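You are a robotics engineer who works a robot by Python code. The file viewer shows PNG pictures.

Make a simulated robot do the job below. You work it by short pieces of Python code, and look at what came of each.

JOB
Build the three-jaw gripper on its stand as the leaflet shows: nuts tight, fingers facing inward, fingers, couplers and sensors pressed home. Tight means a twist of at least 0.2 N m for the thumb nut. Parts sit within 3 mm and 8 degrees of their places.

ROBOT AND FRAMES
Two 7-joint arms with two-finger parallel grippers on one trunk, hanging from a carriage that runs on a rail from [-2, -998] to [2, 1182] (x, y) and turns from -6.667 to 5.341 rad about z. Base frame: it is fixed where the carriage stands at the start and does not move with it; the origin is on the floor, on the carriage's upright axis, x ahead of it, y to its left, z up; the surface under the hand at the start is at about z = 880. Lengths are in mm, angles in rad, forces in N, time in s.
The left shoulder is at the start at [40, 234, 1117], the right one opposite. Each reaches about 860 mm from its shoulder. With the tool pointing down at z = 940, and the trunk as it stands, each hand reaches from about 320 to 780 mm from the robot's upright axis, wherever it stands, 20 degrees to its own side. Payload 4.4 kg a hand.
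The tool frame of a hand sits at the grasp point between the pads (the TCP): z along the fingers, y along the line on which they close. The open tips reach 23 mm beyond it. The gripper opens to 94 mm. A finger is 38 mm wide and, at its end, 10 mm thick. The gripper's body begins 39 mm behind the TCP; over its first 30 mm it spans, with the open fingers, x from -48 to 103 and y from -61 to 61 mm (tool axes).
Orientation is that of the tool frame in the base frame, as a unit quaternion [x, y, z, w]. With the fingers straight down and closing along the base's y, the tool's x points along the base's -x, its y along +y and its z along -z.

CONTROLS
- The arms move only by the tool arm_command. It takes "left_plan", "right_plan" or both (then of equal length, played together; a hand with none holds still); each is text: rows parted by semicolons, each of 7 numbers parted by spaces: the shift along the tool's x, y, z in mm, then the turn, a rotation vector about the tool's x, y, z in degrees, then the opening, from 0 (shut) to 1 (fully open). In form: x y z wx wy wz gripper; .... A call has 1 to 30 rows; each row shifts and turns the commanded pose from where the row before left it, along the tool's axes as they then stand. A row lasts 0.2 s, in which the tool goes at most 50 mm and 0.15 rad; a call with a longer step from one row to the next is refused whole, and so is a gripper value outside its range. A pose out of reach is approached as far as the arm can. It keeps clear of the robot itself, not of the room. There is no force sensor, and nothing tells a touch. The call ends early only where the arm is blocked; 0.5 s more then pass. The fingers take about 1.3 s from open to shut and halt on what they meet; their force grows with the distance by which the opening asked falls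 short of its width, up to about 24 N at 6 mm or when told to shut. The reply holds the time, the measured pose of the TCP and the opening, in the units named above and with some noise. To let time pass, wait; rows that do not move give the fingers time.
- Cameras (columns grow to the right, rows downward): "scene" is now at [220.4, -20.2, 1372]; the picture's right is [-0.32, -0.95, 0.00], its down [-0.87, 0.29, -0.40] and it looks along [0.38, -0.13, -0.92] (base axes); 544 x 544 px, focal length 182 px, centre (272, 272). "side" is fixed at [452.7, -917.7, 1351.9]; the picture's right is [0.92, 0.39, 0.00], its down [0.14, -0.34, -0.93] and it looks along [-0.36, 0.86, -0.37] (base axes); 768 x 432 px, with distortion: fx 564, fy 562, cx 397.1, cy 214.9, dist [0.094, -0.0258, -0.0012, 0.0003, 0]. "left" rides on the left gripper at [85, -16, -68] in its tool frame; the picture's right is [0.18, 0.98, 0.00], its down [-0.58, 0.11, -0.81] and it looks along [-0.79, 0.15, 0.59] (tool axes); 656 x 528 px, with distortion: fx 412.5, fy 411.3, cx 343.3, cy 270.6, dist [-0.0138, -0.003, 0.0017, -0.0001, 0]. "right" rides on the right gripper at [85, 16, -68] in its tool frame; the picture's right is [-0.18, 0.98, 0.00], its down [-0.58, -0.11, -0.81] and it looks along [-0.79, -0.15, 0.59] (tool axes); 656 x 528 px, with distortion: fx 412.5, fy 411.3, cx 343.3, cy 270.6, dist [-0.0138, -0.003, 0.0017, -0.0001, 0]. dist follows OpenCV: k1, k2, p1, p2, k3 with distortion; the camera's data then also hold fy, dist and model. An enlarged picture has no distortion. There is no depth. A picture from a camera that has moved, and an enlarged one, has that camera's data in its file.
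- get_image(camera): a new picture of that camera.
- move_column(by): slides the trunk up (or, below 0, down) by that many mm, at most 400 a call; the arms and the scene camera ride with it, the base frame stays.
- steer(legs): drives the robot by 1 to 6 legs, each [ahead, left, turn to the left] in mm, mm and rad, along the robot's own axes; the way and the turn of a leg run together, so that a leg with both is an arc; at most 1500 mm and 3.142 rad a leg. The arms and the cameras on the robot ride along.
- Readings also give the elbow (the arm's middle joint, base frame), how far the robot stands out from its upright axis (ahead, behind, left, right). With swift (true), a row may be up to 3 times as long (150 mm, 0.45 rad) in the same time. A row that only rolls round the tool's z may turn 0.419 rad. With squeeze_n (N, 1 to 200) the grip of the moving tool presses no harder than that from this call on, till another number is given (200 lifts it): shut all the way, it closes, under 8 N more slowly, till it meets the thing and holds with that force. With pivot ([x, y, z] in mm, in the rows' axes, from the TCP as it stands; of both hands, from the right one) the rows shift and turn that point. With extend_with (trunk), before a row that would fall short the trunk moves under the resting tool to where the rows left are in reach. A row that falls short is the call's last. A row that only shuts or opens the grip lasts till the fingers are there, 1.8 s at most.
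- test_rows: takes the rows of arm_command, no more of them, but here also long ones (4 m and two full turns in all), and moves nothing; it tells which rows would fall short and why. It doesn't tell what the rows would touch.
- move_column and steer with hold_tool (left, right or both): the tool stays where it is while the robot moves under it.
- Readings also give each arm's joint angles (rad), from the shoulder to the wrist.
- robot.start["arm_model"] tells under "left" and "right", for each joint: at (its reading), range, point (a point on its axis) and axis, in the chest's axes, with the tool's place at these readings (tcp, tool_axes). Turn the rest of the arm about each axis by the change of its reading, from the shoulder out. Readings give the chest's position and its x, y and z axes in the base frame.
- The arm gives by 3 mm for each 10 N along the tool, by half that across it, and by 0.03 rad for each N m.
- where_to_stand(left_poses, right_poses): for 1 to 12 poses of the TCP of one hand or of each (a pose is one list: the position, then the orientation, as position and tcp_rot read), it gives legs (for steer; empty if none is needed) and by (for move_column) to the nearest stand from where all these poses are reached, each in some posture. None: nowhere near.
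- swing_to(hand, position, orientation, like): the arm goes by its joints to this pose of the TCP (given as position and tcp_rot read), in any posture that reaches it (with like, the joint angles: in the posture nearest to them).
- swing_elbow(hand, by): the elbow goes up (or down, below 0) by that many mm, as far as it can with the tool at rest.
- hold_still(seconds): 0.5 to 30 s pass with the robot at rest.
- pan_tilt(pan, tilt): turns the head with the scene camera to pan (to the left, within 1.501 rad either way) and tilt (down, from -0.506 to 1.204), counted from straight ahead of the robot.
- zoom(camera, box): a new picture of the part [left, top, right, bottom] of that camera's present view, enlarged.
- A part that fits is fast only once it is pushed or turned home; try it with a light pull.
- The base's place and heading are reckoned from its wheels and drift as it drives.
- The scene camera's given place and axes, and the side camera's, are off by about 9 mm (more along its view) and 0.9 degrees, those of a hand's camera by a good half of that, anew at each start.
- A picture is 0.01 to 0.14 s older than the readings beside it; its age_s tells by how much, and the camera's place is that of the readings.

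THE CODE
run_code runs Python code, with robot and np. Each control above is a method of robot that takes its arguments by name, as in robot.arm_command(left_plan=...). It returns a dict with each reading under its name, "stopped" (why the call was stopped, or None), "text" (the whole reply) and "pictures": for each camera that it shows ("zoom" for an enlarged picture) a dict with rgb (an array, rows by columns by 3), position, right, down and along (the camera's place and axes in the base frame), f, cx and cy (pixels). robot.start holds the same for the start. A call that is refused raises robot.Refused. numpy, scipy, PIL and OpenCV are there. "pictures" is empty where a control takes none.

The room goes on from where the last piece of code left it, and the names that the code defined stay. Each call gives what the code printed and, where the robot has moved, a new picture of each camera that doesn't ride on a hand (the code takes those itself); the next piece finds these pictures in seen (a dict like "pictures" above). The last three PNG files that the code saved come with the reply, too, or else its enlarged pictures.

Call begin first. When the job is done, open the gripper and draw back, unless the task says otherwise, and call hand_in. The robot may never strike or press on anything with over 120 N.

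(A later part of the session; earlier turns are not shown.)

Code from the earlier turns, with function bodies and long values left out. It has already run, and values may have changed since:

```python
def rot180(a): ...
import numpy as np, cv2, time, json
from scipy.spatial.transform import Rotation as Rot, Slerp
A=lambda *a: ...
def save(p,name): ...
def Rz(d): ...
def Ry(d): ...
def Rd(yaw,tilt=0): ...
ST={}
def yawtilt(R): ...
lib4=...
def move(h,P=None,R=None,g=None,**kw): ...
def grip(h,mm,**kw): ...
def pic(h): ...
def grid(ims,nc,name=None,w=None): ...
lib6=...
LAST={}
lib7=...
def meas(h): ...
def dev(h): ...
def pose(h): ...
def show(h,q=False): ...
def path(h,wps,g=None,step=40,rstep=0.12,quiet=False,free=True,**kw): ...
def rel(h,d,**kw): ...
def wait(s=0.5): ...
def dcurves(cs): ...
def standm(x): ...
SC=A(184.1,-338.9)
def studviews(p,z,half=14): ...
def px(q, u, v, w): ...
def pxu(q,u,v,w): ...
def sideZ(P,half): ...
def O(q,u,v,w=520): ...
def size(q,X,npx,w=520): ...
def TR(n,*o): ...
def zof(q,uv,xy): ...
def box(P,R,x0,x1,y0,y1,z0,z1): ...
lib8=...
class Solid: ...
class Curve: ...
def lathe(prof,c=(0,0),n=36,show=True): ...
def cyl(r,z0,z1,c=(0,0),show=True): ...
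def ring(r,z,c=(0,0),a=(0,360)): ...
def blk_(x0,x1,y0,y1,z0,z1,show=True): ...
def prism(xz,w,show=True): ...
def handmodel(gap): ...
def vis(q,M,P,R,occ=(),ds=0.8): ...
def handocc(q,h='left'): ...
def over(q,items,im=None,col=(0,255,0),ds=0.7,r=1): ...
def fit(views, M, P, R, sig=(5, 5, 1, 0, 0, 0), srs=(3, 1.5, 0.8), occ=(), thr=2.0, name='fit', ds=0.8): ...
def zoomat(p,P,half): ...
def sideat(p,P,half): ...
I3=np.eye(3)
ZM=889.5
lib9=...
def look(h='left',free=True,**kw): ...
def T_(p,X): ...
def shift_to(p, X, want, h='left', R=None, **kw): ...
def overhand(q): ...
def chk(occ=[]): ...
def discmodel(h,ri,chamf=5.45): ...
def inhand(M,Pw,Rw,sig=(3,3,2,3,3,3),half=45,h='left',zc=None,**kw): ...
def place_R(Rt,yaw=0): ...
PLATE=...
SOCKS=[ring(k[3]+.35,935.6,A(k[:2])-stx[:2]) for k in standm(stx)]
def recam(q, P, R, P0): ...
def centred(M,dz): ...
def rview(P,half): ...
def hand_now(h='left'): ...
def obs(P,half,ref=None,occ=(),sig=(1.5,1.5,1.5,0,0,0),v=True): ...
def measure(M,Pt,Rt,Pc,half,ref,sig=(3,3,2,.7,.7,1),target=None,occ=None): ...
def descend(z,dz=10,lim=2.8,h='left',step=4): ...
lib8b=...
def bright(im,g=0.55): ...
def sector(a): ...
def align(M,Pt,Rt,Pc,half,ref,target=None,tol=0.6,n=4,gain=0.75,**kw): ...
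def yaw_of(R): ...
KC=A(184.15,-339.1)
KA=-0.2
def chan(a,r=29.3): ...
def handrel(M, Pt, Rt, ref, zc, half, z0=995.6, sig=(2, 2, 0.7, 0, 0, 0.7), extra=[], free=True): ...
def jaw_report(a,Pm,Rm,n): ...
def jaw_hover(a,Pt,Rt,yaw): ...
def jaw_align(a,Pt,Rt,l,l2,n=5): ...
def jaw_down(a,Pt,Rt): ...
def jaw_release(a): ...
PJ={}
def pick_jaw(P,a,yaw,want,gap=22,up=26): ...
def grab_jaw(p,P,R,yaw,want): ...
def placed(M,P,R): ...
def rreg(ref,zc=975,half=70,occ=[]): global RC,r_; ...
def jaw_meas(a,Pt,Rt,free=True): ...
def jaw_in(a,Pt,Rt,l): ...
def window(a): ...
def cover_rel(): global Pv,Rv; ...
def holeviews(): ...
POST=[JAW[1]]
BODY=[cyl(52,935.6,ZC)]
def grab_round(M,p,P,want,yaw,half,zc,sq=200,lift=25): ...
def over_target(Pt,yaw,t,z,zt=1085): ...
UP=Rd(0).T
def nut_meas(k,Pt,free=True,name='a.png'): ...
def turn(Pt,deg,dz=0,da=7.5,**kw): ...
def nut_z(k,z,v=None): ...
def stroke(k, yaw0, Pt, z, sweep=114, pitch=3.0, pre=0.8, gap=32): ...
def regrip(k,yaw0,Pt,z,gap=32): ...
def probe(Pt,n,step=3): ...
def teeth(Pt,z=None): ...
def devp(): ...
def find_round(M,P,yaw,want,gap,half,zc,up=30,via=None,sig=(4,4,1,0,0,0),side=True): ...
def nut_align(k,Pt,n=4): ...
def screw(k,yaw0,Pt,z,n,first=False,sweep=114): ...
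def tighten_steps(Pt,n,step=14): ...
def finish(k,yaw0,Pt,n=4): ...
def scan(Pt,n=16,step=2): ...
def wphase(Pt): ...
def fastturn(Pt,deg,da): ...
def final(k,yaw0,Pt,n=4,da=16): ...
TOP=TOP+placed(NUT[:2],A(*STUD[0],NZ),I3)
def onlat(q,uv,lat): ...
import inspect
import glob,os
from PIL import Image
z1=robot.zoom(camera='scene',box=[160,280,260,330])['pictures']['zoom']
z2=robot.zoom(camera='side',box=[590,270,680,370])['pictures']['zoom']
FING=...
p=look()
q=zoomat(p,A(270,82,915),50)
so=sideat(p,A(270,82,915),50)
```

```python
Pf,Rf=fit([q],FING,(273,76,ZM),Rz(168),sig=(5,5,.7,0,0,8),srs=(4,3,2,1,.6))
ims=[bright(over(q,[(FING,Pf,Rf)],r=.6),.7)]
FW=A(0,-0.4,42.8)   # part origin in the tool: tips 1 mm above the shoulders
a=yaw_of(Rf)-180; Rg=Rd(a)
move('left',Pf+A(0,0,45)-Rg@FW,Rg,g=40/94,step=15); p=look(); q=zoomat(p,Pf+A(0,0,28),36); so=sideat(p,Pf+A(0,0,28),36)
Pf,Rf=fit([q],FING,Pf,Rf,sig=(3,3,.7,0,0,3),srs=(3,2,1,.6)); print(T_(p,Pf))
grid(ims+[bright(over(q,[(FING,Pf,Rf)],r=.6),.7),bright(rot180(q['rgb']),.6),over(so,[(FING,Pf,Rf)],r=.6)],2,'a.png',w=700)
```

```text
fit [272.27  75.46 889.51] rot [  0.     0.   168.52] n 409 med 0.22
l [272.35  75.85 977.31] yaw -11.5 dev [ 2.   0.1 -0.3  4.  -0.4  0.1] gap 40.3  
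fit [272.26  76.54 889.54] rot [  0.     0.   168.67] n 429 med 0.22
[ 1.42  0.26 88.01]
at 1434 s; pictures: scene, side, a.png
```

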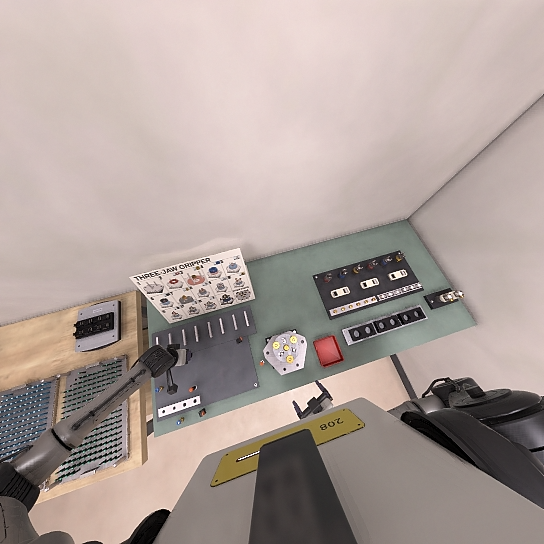

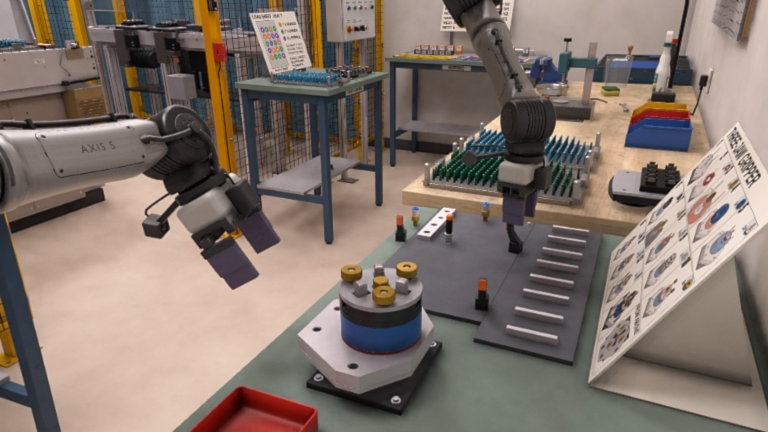

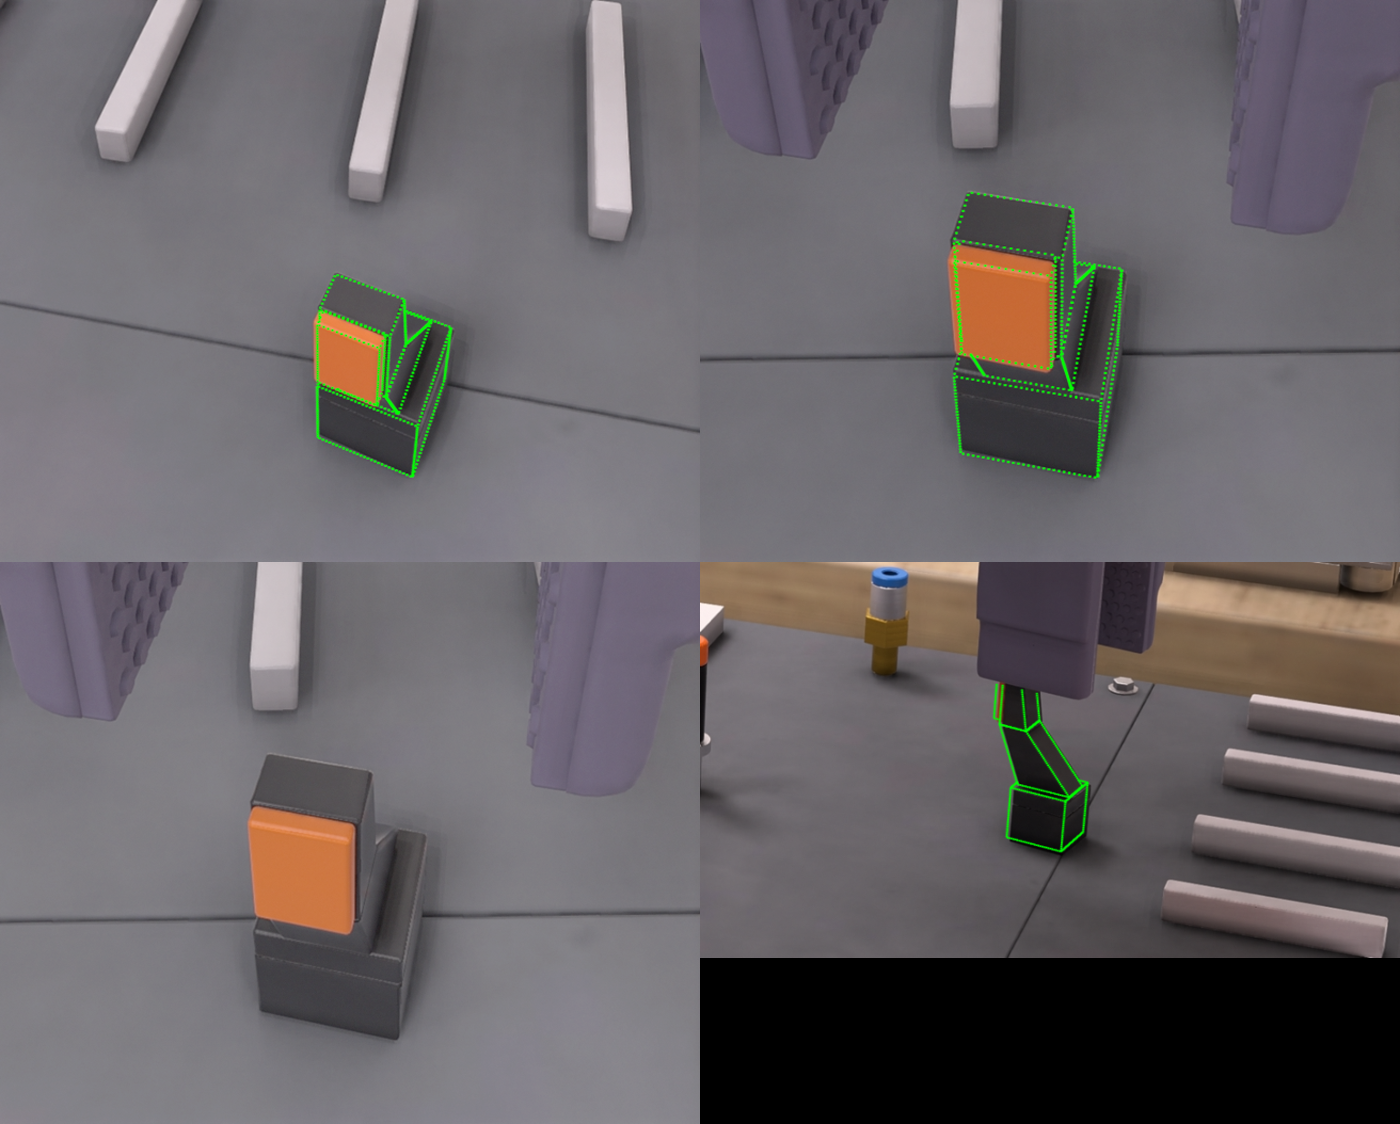

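```python
FW=A(0,-0.4,43.2)
def grab_fing(p,P,R,flip):
    a=yaw_of(R)+flip; a+=360*round((yawtilt(pose('left')[1])[0]-a)/360); Rg=Rd(a)
    shift_to(p,P,FW+A(0,0,2),R=Rg,step=8)
    for i in range(3):
        p,q,P,R,Pt0,Rt0=inhand(FING,P,R,sig=(2,2,.5,0,0,1),half=36,zc=P+A(0,0,25),srs=(2,1,.6))
        e=Pt0-FW
        if -0.6<e[2]<0.9 and abs(e[1])<0.9 and abs(e[0])<2: break
        shift_to(p,P,FW,step=3)
    im=bright(over(q,[(FING,P,R)],r=.6),.7)
    grip('left',0,squeeze_n=200); wait(0.5); rel('left',(0,0,25),step=8)
    p=look(); Pw=p['tool'][0]+p['tool'][1]@A(Pt0[0],-0.4,Pt0[2])
    p,q,P,R,Pt,Rt=inhand(FING,Pw,R,sig=(1,1,.6,1,1,1),half=36,zc=Pw+A(0,0,25),srs=(2,1,.6))
    print('rot in tool',np.degrees(Rot.from_matrix(Rt@(UP@Rz(flip)).T).as_rotvec()))
    so=sideat(p,P+A(0,0,25),36)
    grid([im,bright(over(q,[(FING,P,R)],r=.6),.7),bright(rot180(q['rgb']),.6),over(so,[(FING,P,R)],r=.6)],2,'a.png',w=700)
    return Pt0,Pt,Rt
Pt0,FPt,FRt=grab_fing(p,Pf,Rf,180)
```

```text
l [272.08  76.86 934.69] yaw -11.3 dev [-0.3  0.3 -1.2  4.2  1.6 -2.6] gap 40.3  
fit [272.39  75.74 889.55] rot [  0.     0.   168.49] n 879 med 0.18
in tool [-0.98 -1.06 44.46]
l [272.55  75.97 932.89] yaw -11.4 dev [-0.3 -0.1  0.   2.4 -0.4 -1.9] gap 40.3  
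fit [272.23  76.32 889.55] rot [  0.     0.   168.21] n 866 med 0.16
in tool [-0.06 -0.08 43.38]
gap 11.9
l [272.25  76.14 957.93] yaw -11.4 dev [ 0.9  0.3 -0.2 -6.8  4.5 -3.3] gap 11.9  
fit [272.53  75.59 914.23] rot [ -0.5    0.49 168.21] n 401 med 0.14
in tool [-0.05 -0.59 43.28]
rot in tool [ 0.06 -0.49  0.3 ]
at 1441 s; pictures: scene, side, a.png
```

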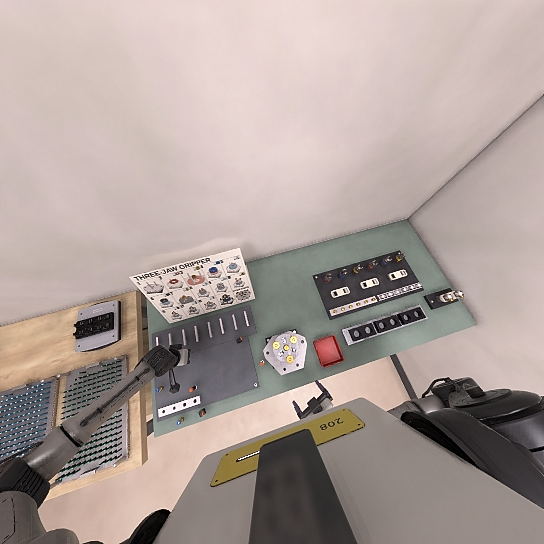

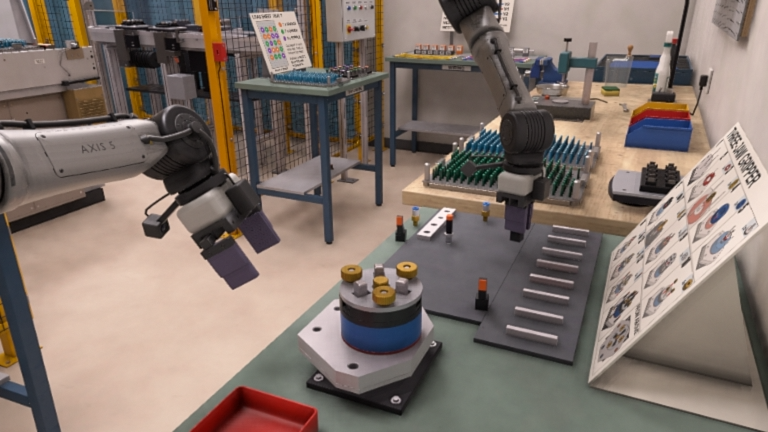

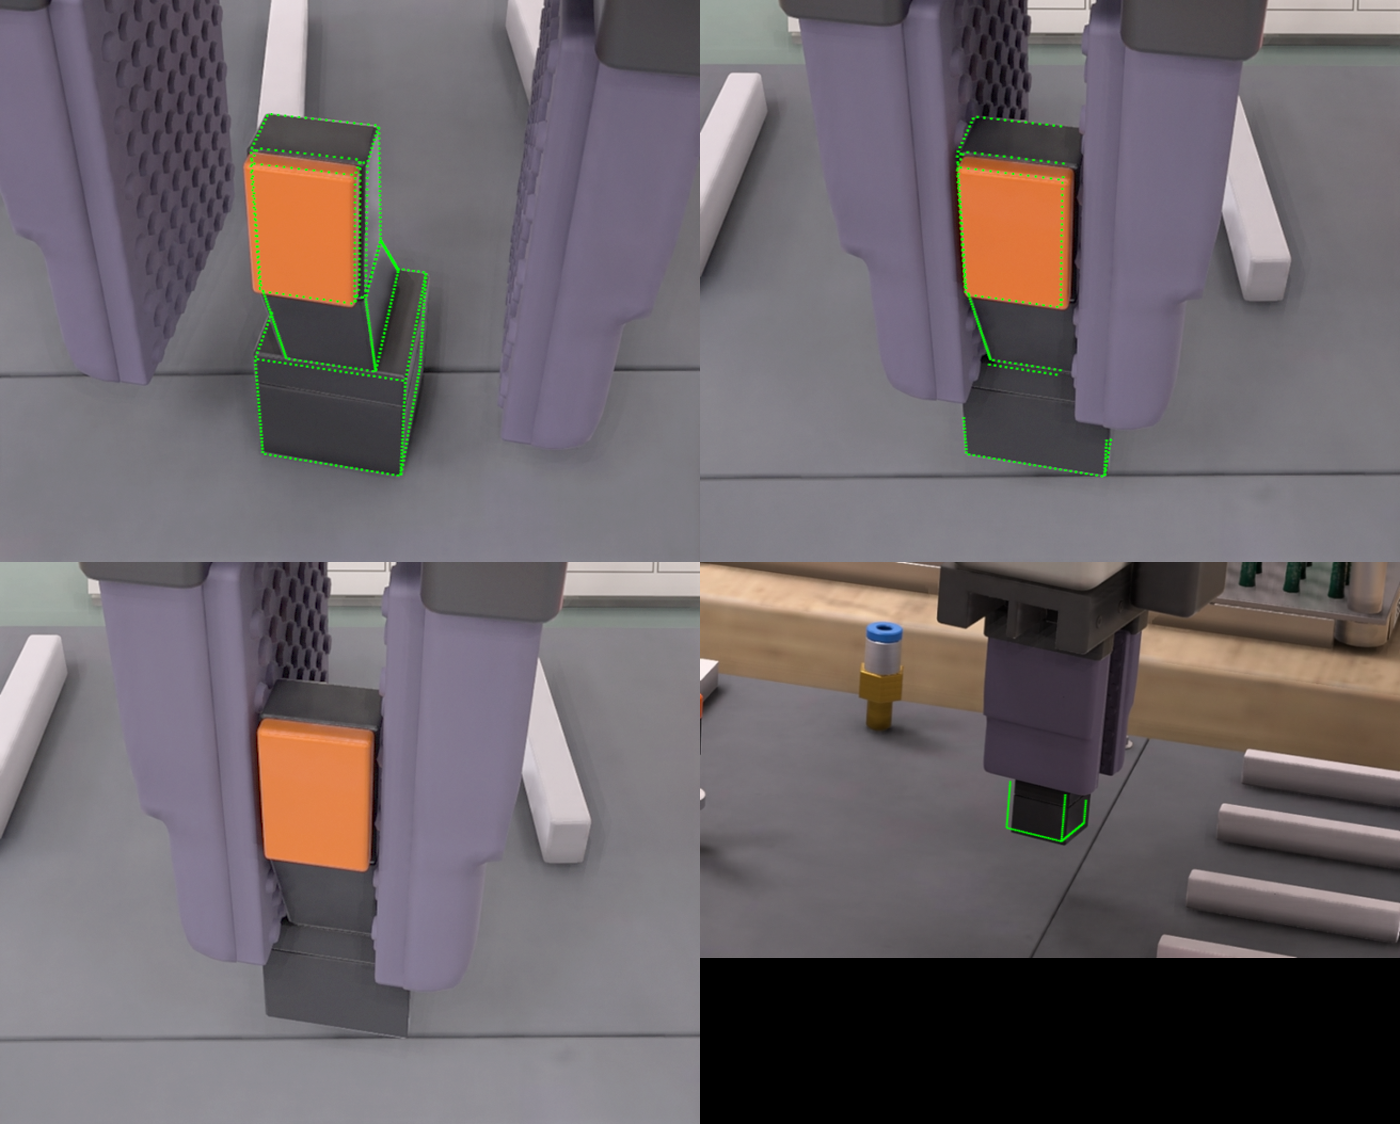

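```python
FING=[blk_(-10,10,-9.7,9.7,0,18.8),prism([(-9.7,18.8),(9.2,18.8),(17.5,39.2),(7.8,39)],12),prism([(7.8,39),(17.5,39.2),(17.5,56.7),(11,56.7)],12),blk_(17.5,20,-5.5,5.5,40.6,56.6)]
print(KC,KA,{k:(v[0],yaw_of(v[1])) for k,v in PJ.items()}); print([ (m.a.min(0),m.a.max(0)) for m in POST]); print(len(TOP),[(m.a.min(0).round(1),m.a.max(0).round(1)) for m in TOP])
FULL=PLATE+SOCKS+BODY+TOP[3:6]+TOP[9:]
rreg(FULL)
O2=obs((*SC,1005),48,TOP)
PJ2={}
for a in (0,120,240):
    P,R=fit(O2,POST,PJ[a][0],PJ[a][1],sig=(1.5,1.5,.7,0,0,1.5),srs=(2,1,.6),occ=[(TOP[6:],A(*SC,0),I3)]); PJ2[a]=(P,R); print(a,Rz(-a)@(P-A(*SC,0)),yaw_of(R)-a)
grid([over(o,[(POST,)+PJ2[a] for a in PJ2],r=.6) for o in O2],2,'a.png',w=900)
```

```text
[ 184.15 -339.1 ] -0.2 {120: (array([ 170.22, -314.58,  982.19]), np.float64(-60.10412205729921)), 240: (array([ 169.65, -365.36,  982.09]), np.float64(59.81044549864138)), 0: (array([ 212.21, -337.89,  981.77]), np.float64(179.9215306471875))}
[(array([-5.93, -5.93, 13.  ]), array([ 5.93,  5.93, 35.2 ]))]
15 [(array([  16.9,   31.8, 1001.4]), array([  24. ,   38.9, 1016. ])), (array([ -44.3,   -3.6, 1001.4]), array([ -37.2,    3.6, 1016. ])), (array([  16.9,  -38.9, 1001.4]), array([  24. ,  -31.8, 1016. ])), (array([ 22.2,  -4.9, 994.8]), array([  34.1,    7. , 1017. ])), (array([-22. ,  16.2, 995.2]), array([  -5.8,   32.4, 1017.4])), (array([-22.6, -34.6, 995.1]), array([  -6.3,  -18.4, 1017.3])), (array([-10.6, -10.3, 994. ]), array([   9.4,    9.7, 1011.7])), (array([-52. , -51.9, 995.2]), array([  52. ,   52.1, 1001.4])), (array([-52. , -52. , 935.6]), array([ 52. ,  52. , 995.2])), (array([   7. ,  -48.7, 1006.9]), array([  33.8,  -21.9, 1017.3])), (array([  12.4,  -43.3, 1001.7]), array([  28.4,  -27.3, 1006.9])), (array([ -54.2,  -13.4, 1006.9]),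 array([ -27.4,   13.4, 1017.3])), (array([ -48.8,   -8. , 1001.7]), array([ -32.8,    8. , 1006.9])), (array([   7. ,   21.9, 1006.9]), array([  33.8,   48.7, 1017.3])), (array([  12.4,   27.3, 1001.7]), array([  28.4,   43.3, 1006.9]))]
rreg [ 185.64 -337.87  968.73] rot [ 0.09 -0.05 -0.  ] n 956 med 0.20
reg right [ 0.03 -0.11  0.04]
reg side [0.21 0.25 0.38]
fit [ 212.19 -338.25  981.7 ] rot [  0.     0.   179.76] n 199 med 0.16
0 [ 28.09   0.65 981.7 ] 179.76041434194752
fit [ 170.4  -314.77  982.18] rot [  0.     0.   -60.04] n 222 med 0.10
120 [ 27.74  -0.2  982.18] -180.03923187841627
fit [ 168.73 -364.97  982.19] rot [ 0.    0.   59.78] n 247 med 0.09
240 [ 30.26  -0.28 982.19] -180.21911571468036
at 1441 s; pictures: scene, side, a.png
```

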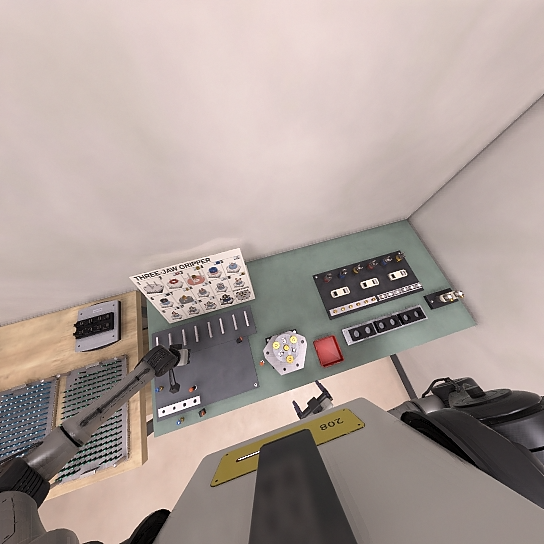

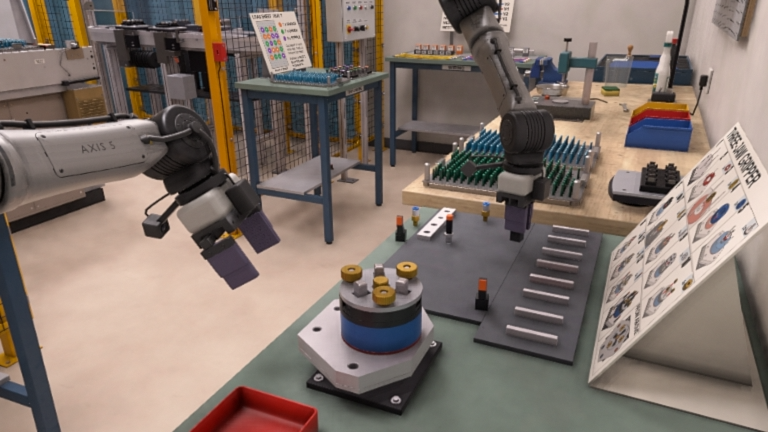

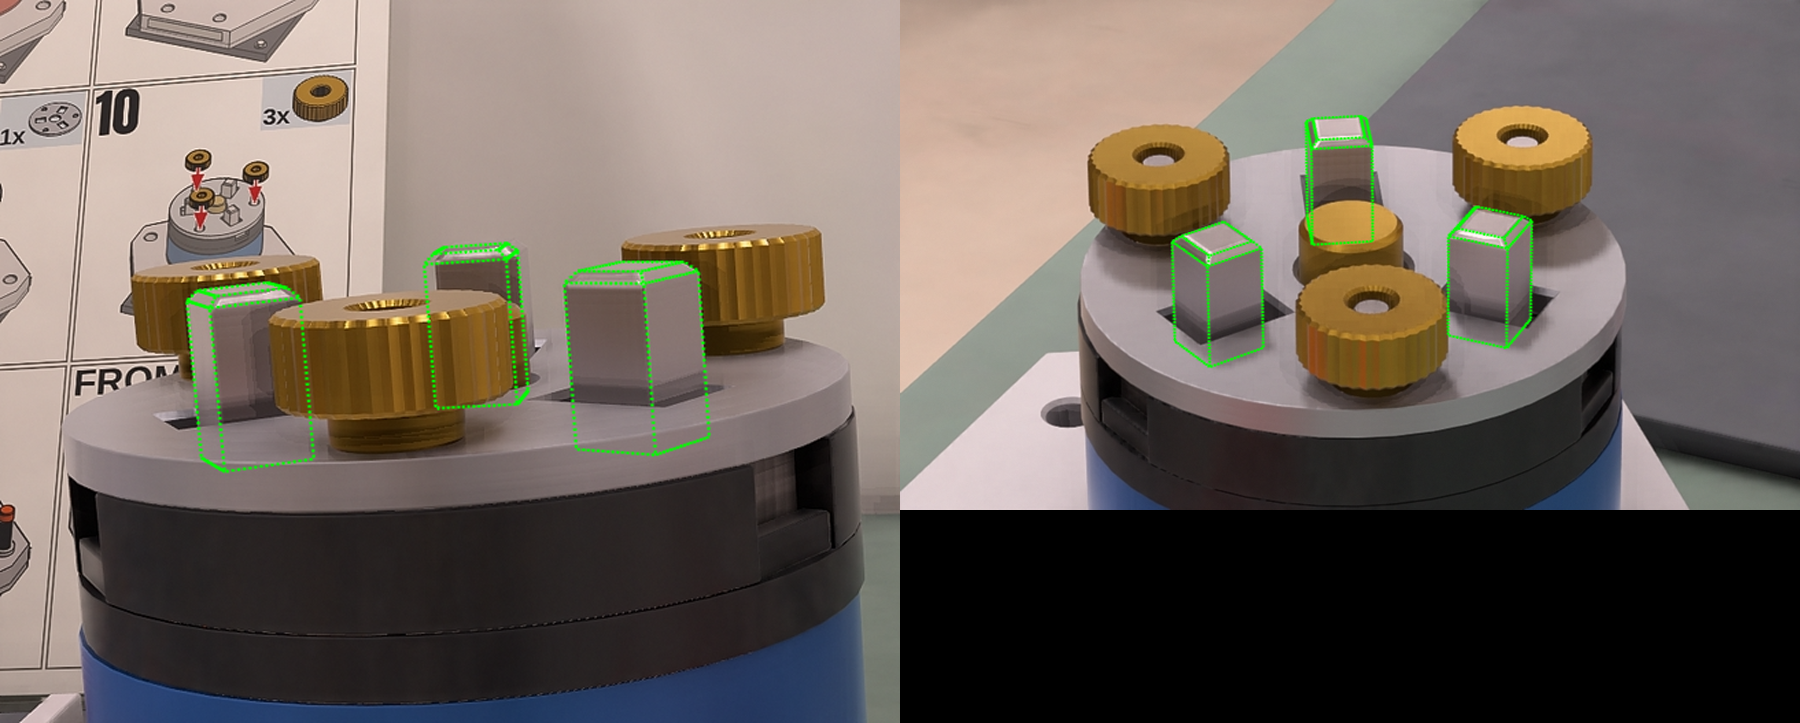

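```python
for i,a in zip((3,4,5),(0,120,240)): TOP[i]=placed(POST,*PJ2[a])[0]
FPt=A(-0.05,-0.5,43.33); FRt=UP@Rz(180)
MOUNTED=[]
def fing_meas(a,Pt,Rt,free=True,name='a.png',z=1016):
    t=PJ2[a][0][:2]; ref=TOP+MOUNTED
    Pm,Rm,qc,q=handrel(FING,Pt,Rt,ref,(*t,z),32,z0=1005,free=free)
    Po,Ro,O2=measure(FING,Pt,Rt,(*t,z),22,ref,sig=(2,2,1.5,.5,.5,1),target=t)
    print('hand offset',Pm[:2]-t,'z %.1f'%Pm[2],'yaw err %.1f %.1f'%tuple((yaw_of(R)-yaw_of(PJ2[a][1])+180)%360-180 for R in(Rm,Ro)))
    grid([bright(over(qc,[(ref,(*SC,0),I3),(FING,Pm,Rm)],r=.6),.8)]+[bright(over(o,[(FING,Po,Ro)],r=.6),.8) for o in O2],3,name,w=600)
    return Pm,Po
over_target(FPt,-120.2,PJ2[240][0],1023,zt=1095)
Pm,Po=fing_meas(240,FPt,FRt)
```

```text
l [ 169.18 -365.18 1066.33] yaw -120.2 dev [ 1.   0.5  0.7  2.  -3.5  0.8] gap 11.9  
l [ 169.58 -365.13 1066.54] yaw -120.2 dev [ 0.3  0.   0.1  1.2 -2.6  0.1] gap 11.9 [ 0.58  0.07 -1.76  1.88  0.56 -1.67 -0.25] 
offset [ 0.5  -0.74] z 1022.1 rot [ 0.   -0.22 59.82] by readings [1.07 0.56] 1023.6
hand offset [0.99 0.52] z 1023.0 yaw err 0.2 0.0
at 1448 s; pictures: scene, side, a.png
```

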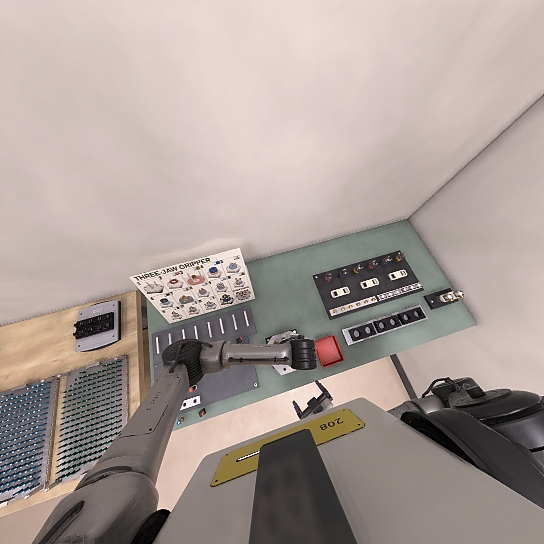

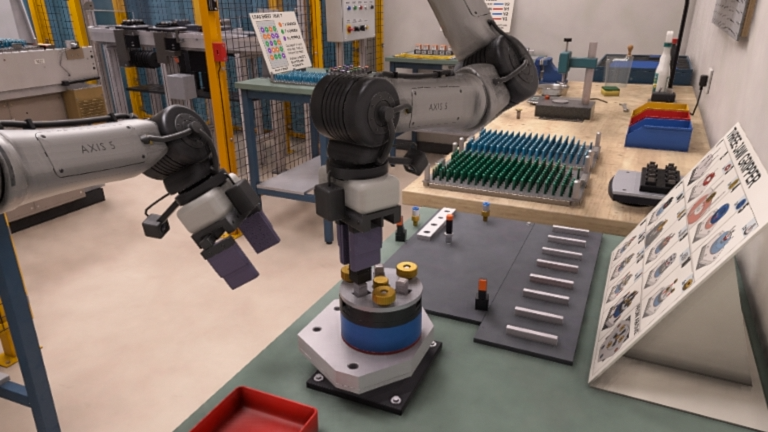

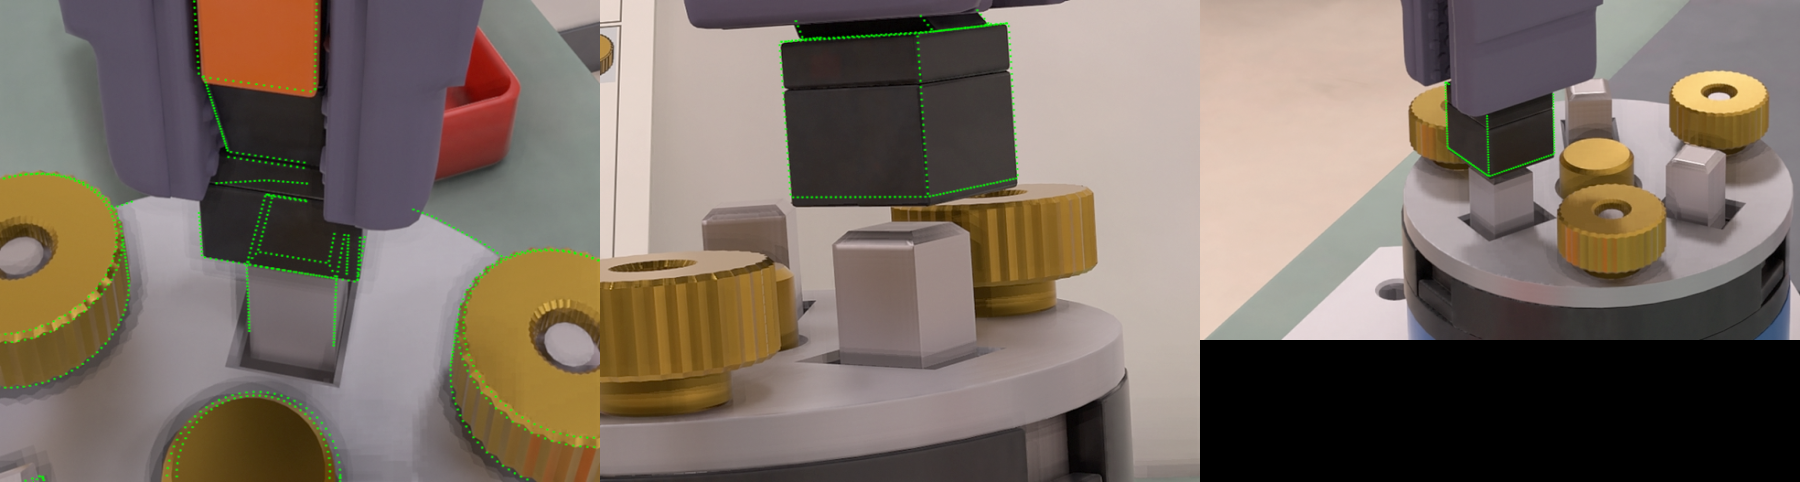

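```python
t=PJ2[240][0][:2]
Pm,Rm,qc,q=handrel(FING,FPt,FRt,TOP,(*t,1020),32,z0=1005)
O2=obs((*t,1024),22,TOP,[(FING,Pm,Rm)])
def FINGm(hx,hy,hz): 
    d=hz-18.8
    return [blk_(-hx,hx,-hy,hy,0,hz),prism([(-9.7,hz),(9.2,hz),(17.5,39.2+d),(7.8,39+d)],12),prism([(7.8,39+d),(17.5,39.2+d),(17.5,56.7+d),(11,56.7+d)],12),blk_(17.5,20,-5.5,5.5,40.6+d,56.6+d)]
for hx,hy,hz in [(10,9.7,18.8),(9.5,9.5,19.5),(9.5,9.5,20),(9.7,9.7,19.7),(10,10,20),(10,9.5,20),(9.2,9.2,19.7)]:
    M=FINGm(hx,hy,hz)
    fit(O2,M,Pm-A(0,0,hz-18),Rm,sig=(2,2,1.5,.3,.3,1),srs=(2,1,.7),name=str((hx,hy,hz)),occ=[(TOP,A(*SC,0),I3)])
M=FINGm(9.5,9.5,19.7); Po,Ro=fit(O2,M,Pm-A(0,0,1.7),Rm,sig=(2,2,1.5,.3,.3,1),srs=(2,1,.7),occ=[(TOP,A(*SC,0),I3)]); print(Po[:2]-t,Pm[:2]-t,Pm[2])
grid([bright(over(o,[(M,Po,Ro),(POST,)+PJ2[240]],r=.5),.6) for o in O2]+[bright(o['rgb'],.5) for o in O2],2,'a.png',w=800)
```

```text
reg right [ 0.05 -0.2   0.05]
reg side [0.26 0.28 0.4 ]
(10, 9.7, 18.8) [ 169.25 -365.73 1021.56] rot [-0.05 -0.31 59.95] n 327 med 0.18
(9.5, 9.5, 19.5) [ 169.1  -366.09 1021.43] rot [-0.04 -0.3  59.92] n 290 med 0.11
(9.5, 9.5, 20) [ 169.06 -366.05 1021.  ] rot [-0.05 -0.3  59.93] n 301 med 0.06
(9.7, 9.7, 19.7) [ 169.26 -365.78 1021.22] rot [-0.05 -0.3  60.01] n 334 med 0.13
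(10, 10, 20) [ 168.94 -365.76 1021.04] rot [-0.04 -0.31 60.17] n 330 med 0.10
(10, 9.5, 20) [ 169.27 -365.65 1021.  ] rot [-0.05 -0.3  59.94] n 348 med 0.06
(9.2, 9.2, 19.7) [ 169.05 -366.42 1021.22] rot [-0.04 -0.31 59.88] n 289 med 0.17
fit [ 169.11 -366.09 1021.21] rot [-0.04 -0.3  59.89] n 292 med 0.11
[ 0.39 -1.12] [1.   0.48] 1023.0160161288492
at 1449 s; pictures: scene, side, a.png
```

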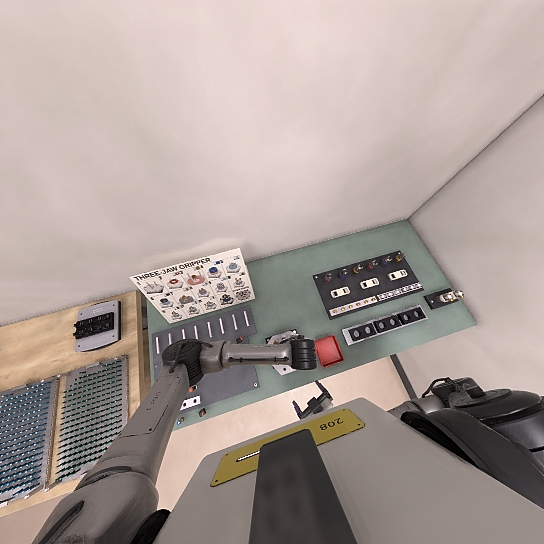

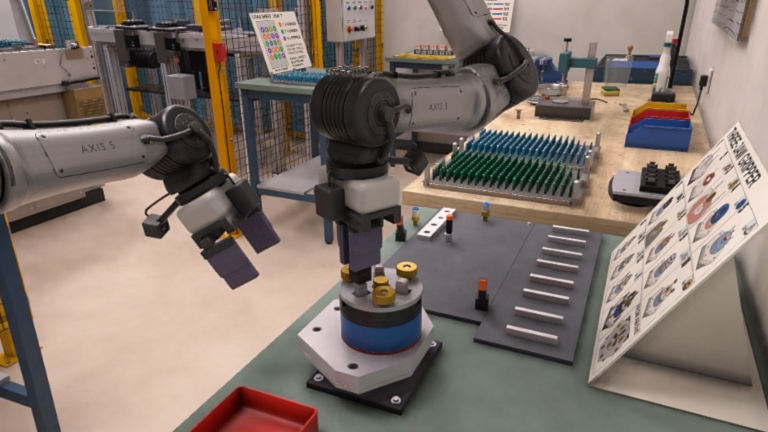

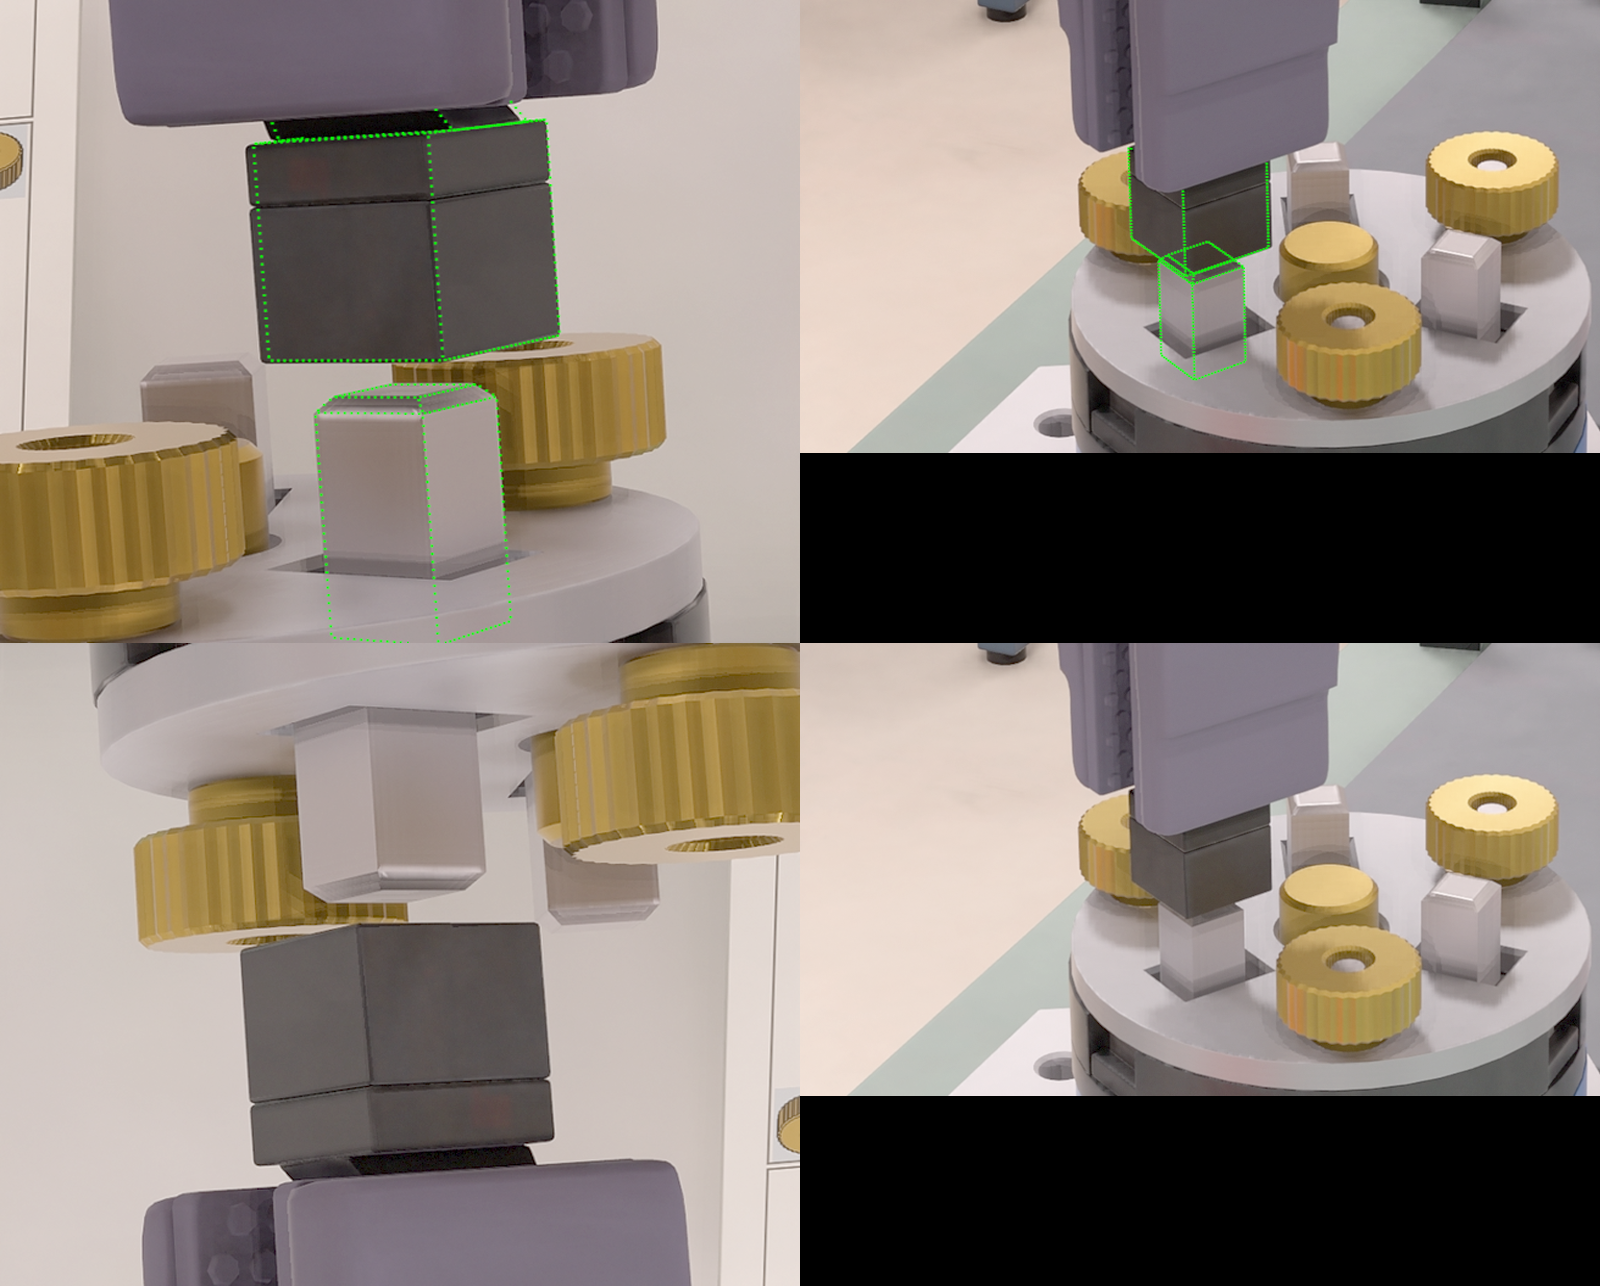

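```python
FING=FINGm(10,9.5,20); FPt=A(-1.2,-0.5,45.3)
rel('left',(-0.4,0.55,-1.5),quiet=True)
Pm,Po=fing_meas(240,FPt,FRt)
e=0.3*Pm[:2]+0.7*Po[:2]-t
if np.linalg.norm(e)<1.0:
    z0=pose('left')[0][2]-Po[2]
    ok=descend(1012+z0,dz=2.5,step=2,lim=2.5)
    Pm,Po=fing_meas(240,FPt,FRt,free=False,name='b.png')
```

```text
offset [-0.41 -0.37] z 1021.6 rot [ 0.05 -0.24 59.82] by readings [-0.5  -0.13] 1020.3
hand offset [-0.52 -0.13] z 1020.0 yaw err 0.3 0.0
down at 1056.0 [ 0.5  1.  -0.7  0.2  1.5  0.8]
offset [ 0.41 -0.19] z 1010.1 rot [-0.03 -0.21 59.83] by readings [-0.3   0.47] 1009.9
hand offset [ 0.17 -0.26] z 1009.9 yaw err 0.2 0.0
at 1454 s; pictures: scene, side, a.png, b.png
```

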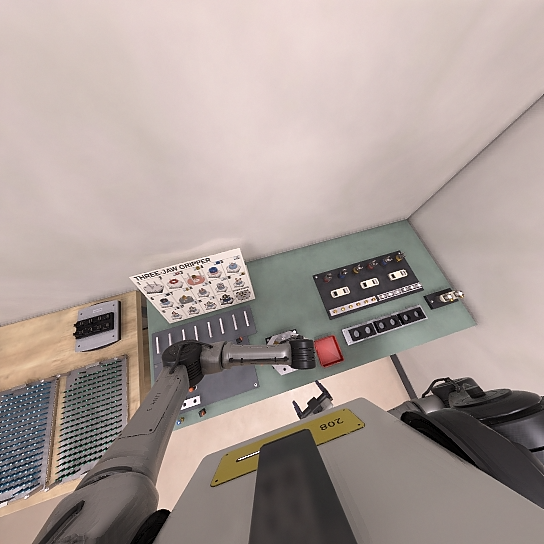

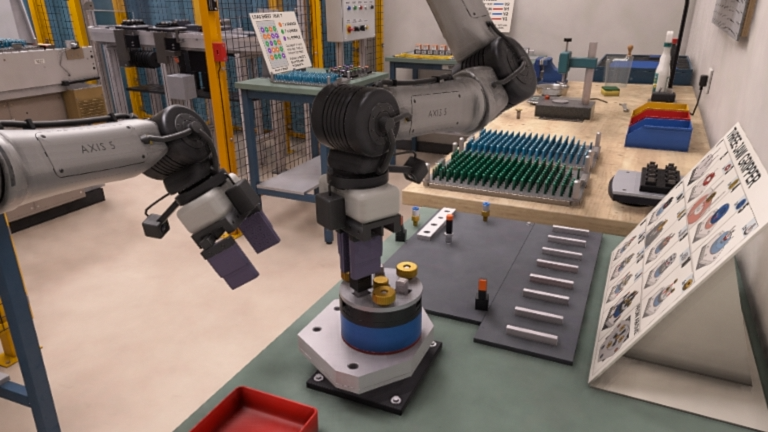

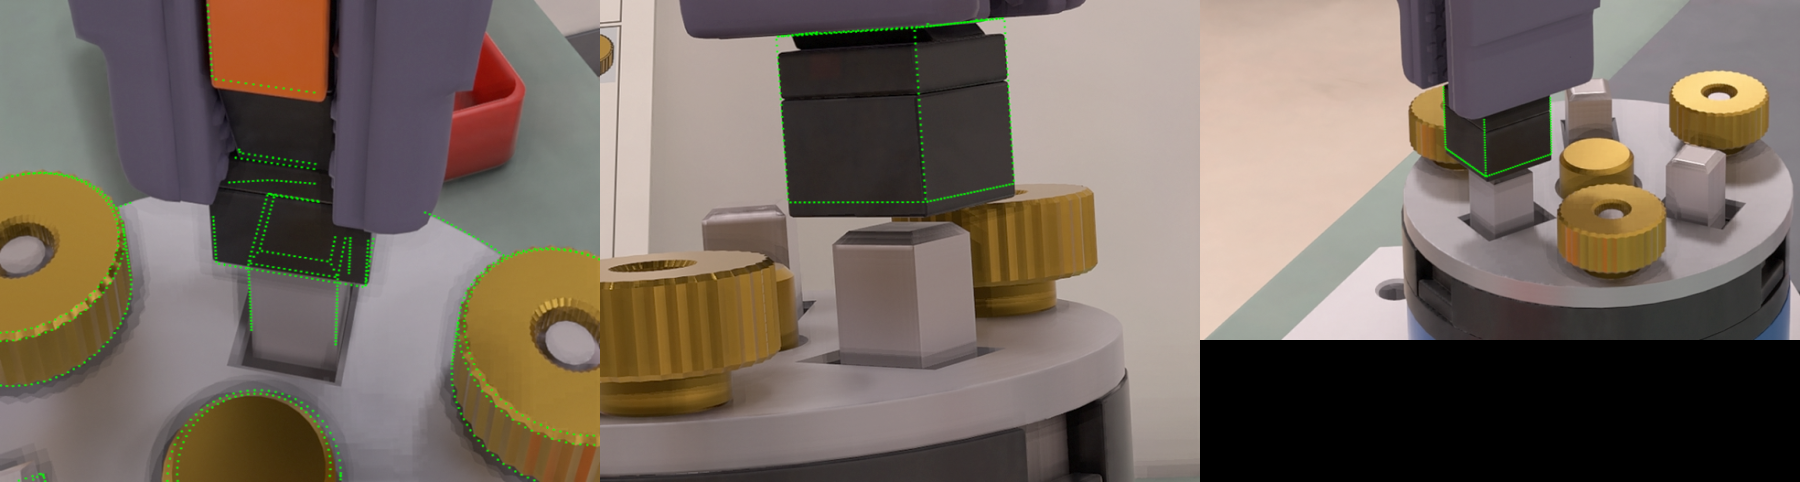

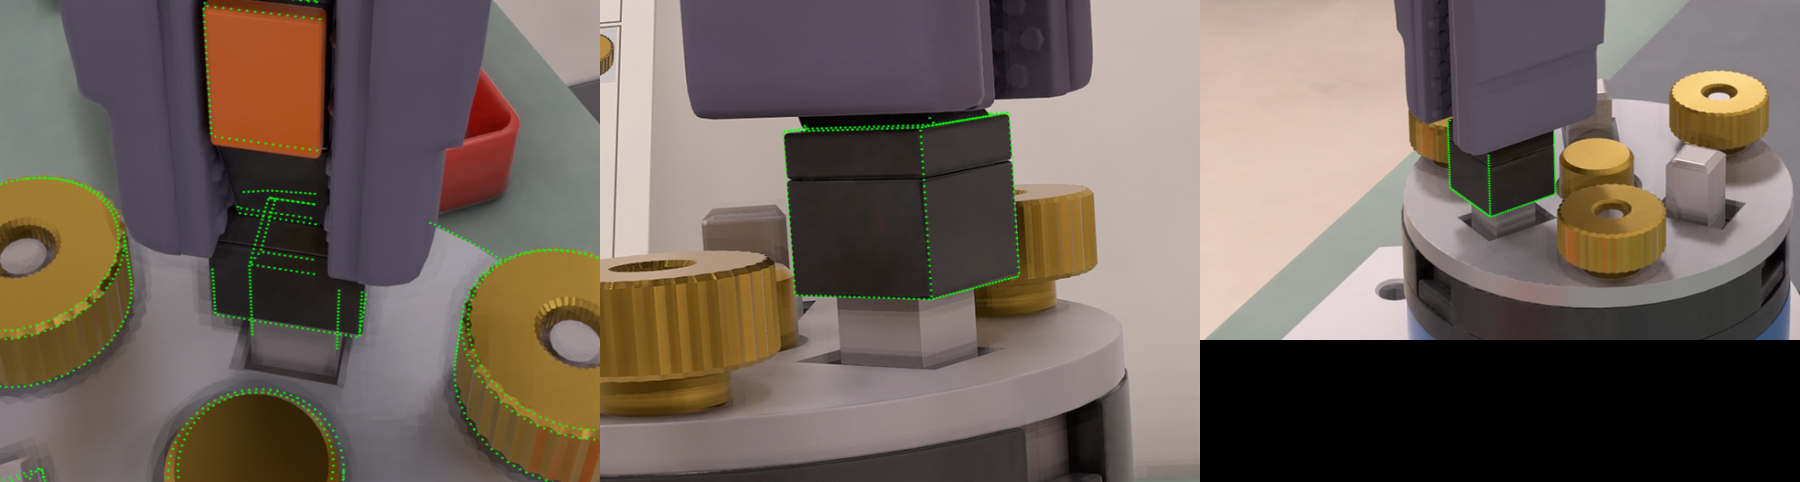

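```python
def part_z(M,Po,Ro,Pc,half,ref,sig=(.7,.7,2,.3,.3,.3)):
    O2=obs(Pc,half,ref,[(M,Po,Ro)],v=False)
    P,R=fit(O2,M,Po,Ro,sig=sig,occ=[(ref,A(*SC,0),I3)],name=None,srs=(1.6,1,.6)); return P,R,O2
FB=[FING[0],Curve([(-10,-9.5,14.6),(10,-9.5,14.6),(10,9.5,14.6),(-10,9.5,14.6)])]
def press(M,Po,Ro,ref,zc,half,dz=1.5,fmax=25,n=14):
    zt=meas('left')[0][2]
    for i in range(n):
        rel('left',(0,0,-dz),step=2,free=False,quiet=True); wait(0.5); LAST['left']=(ST['time'],pic('left')); d=dev('left'); z=meas('left')[0][2]
        g=Po+A(0,0,max(-dz,min(0,z-zt))); zt=z
        Po,Ro,O2=part_z(M,g,Ro,(*Po[:2],zc),half,ref)
        print('cmd %.1f tcp %.1f F %.0f N part'%(pose('left')[0][2],z,d[2]/.3),Po,'tcp-part %.1f'%(z-Po[2]),d.round(1))
        if d[2]/.3>fmax: break
    grid([bright(over(o,[(M,Po,Ro)],r=.5),.7) for o in O2],2,'a.png',w=800)
    return Po,Ro
Po,Ro=press(FB,Po,PJ2[240][1],TOP,1012,22,fmax=22)
```

```text
cmd 1054.5 tcp 1054.6 F 0 N part [ 169.17 -365.21 1008.58] tcp-part 46.0 [ 0.7 -0.8  0.1  0.4 -0.6 -0.1]
cmd 1053.0 tcp 1053.3 F 1 N part [ 169.3  -364.9  1007.05] tcp-part 46.2 [ 0.8  0.3  0.3 -0.4 -0.7 -0.7]
cmd 1051.5 tcp 1051.4 F -0 N part [ 169.29 -364.91 1005.91] tcp-part 45.5 [ 1.   0.1 -0.1 -1.3 -1.1 -0.6]
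cmd 1050.0 tcp 1049.9 F -0 N part [ 169.37 -364.89 1004.31] tcp-part 45.6 [ 0.5 -0.3 -0.1 -0.9 -0.4  1.1]
cmd 1048.5 tcp 1049.2 F 2 N part [ 169.34 -364.69 1003.6 ] tcp-part 45.6 [ 0.5 -0.2  0.7  1.   1.7  0.2]
cmd 1047.0 tcp 1049.1 F 7 N part [ 169.32 -364.81 1003.58] tcp-part 45.6 [ 0.5 -0.3  2.2  3.   1.3  0.1]
cmd 1045.5 tcp 1049.1 F 12 N part [ 169.33 -364.85 1003.54] tcp-part 45.6 [ 0.5 -0.4  3.7  3.   1.3 -0.1]
cmd 1044.0 tcp 1049.1 F 17 N part [ 169.32 -364.82 1003.56] tcp-part 45.6 [ 0.5 -0.3  5.1  0.9  1.8 -0.3]
cmd 1042.5 tcp 1049.0 F 22 N part [ 169.34 -364.82 1003.53] tcp-part 45.5 [ 0.7 -0.4  6.6  2.2  1.3 -0.4]
cmd 1041.0 tcp 1049.3 F 28 N part [ 169.37 -364.83 1003.51] tcp-part 45.8 [ 1.2 -0.1  8.3  4.4 -1.1  0.3]
at 1464 s; pictures: scene, side, a.png
```

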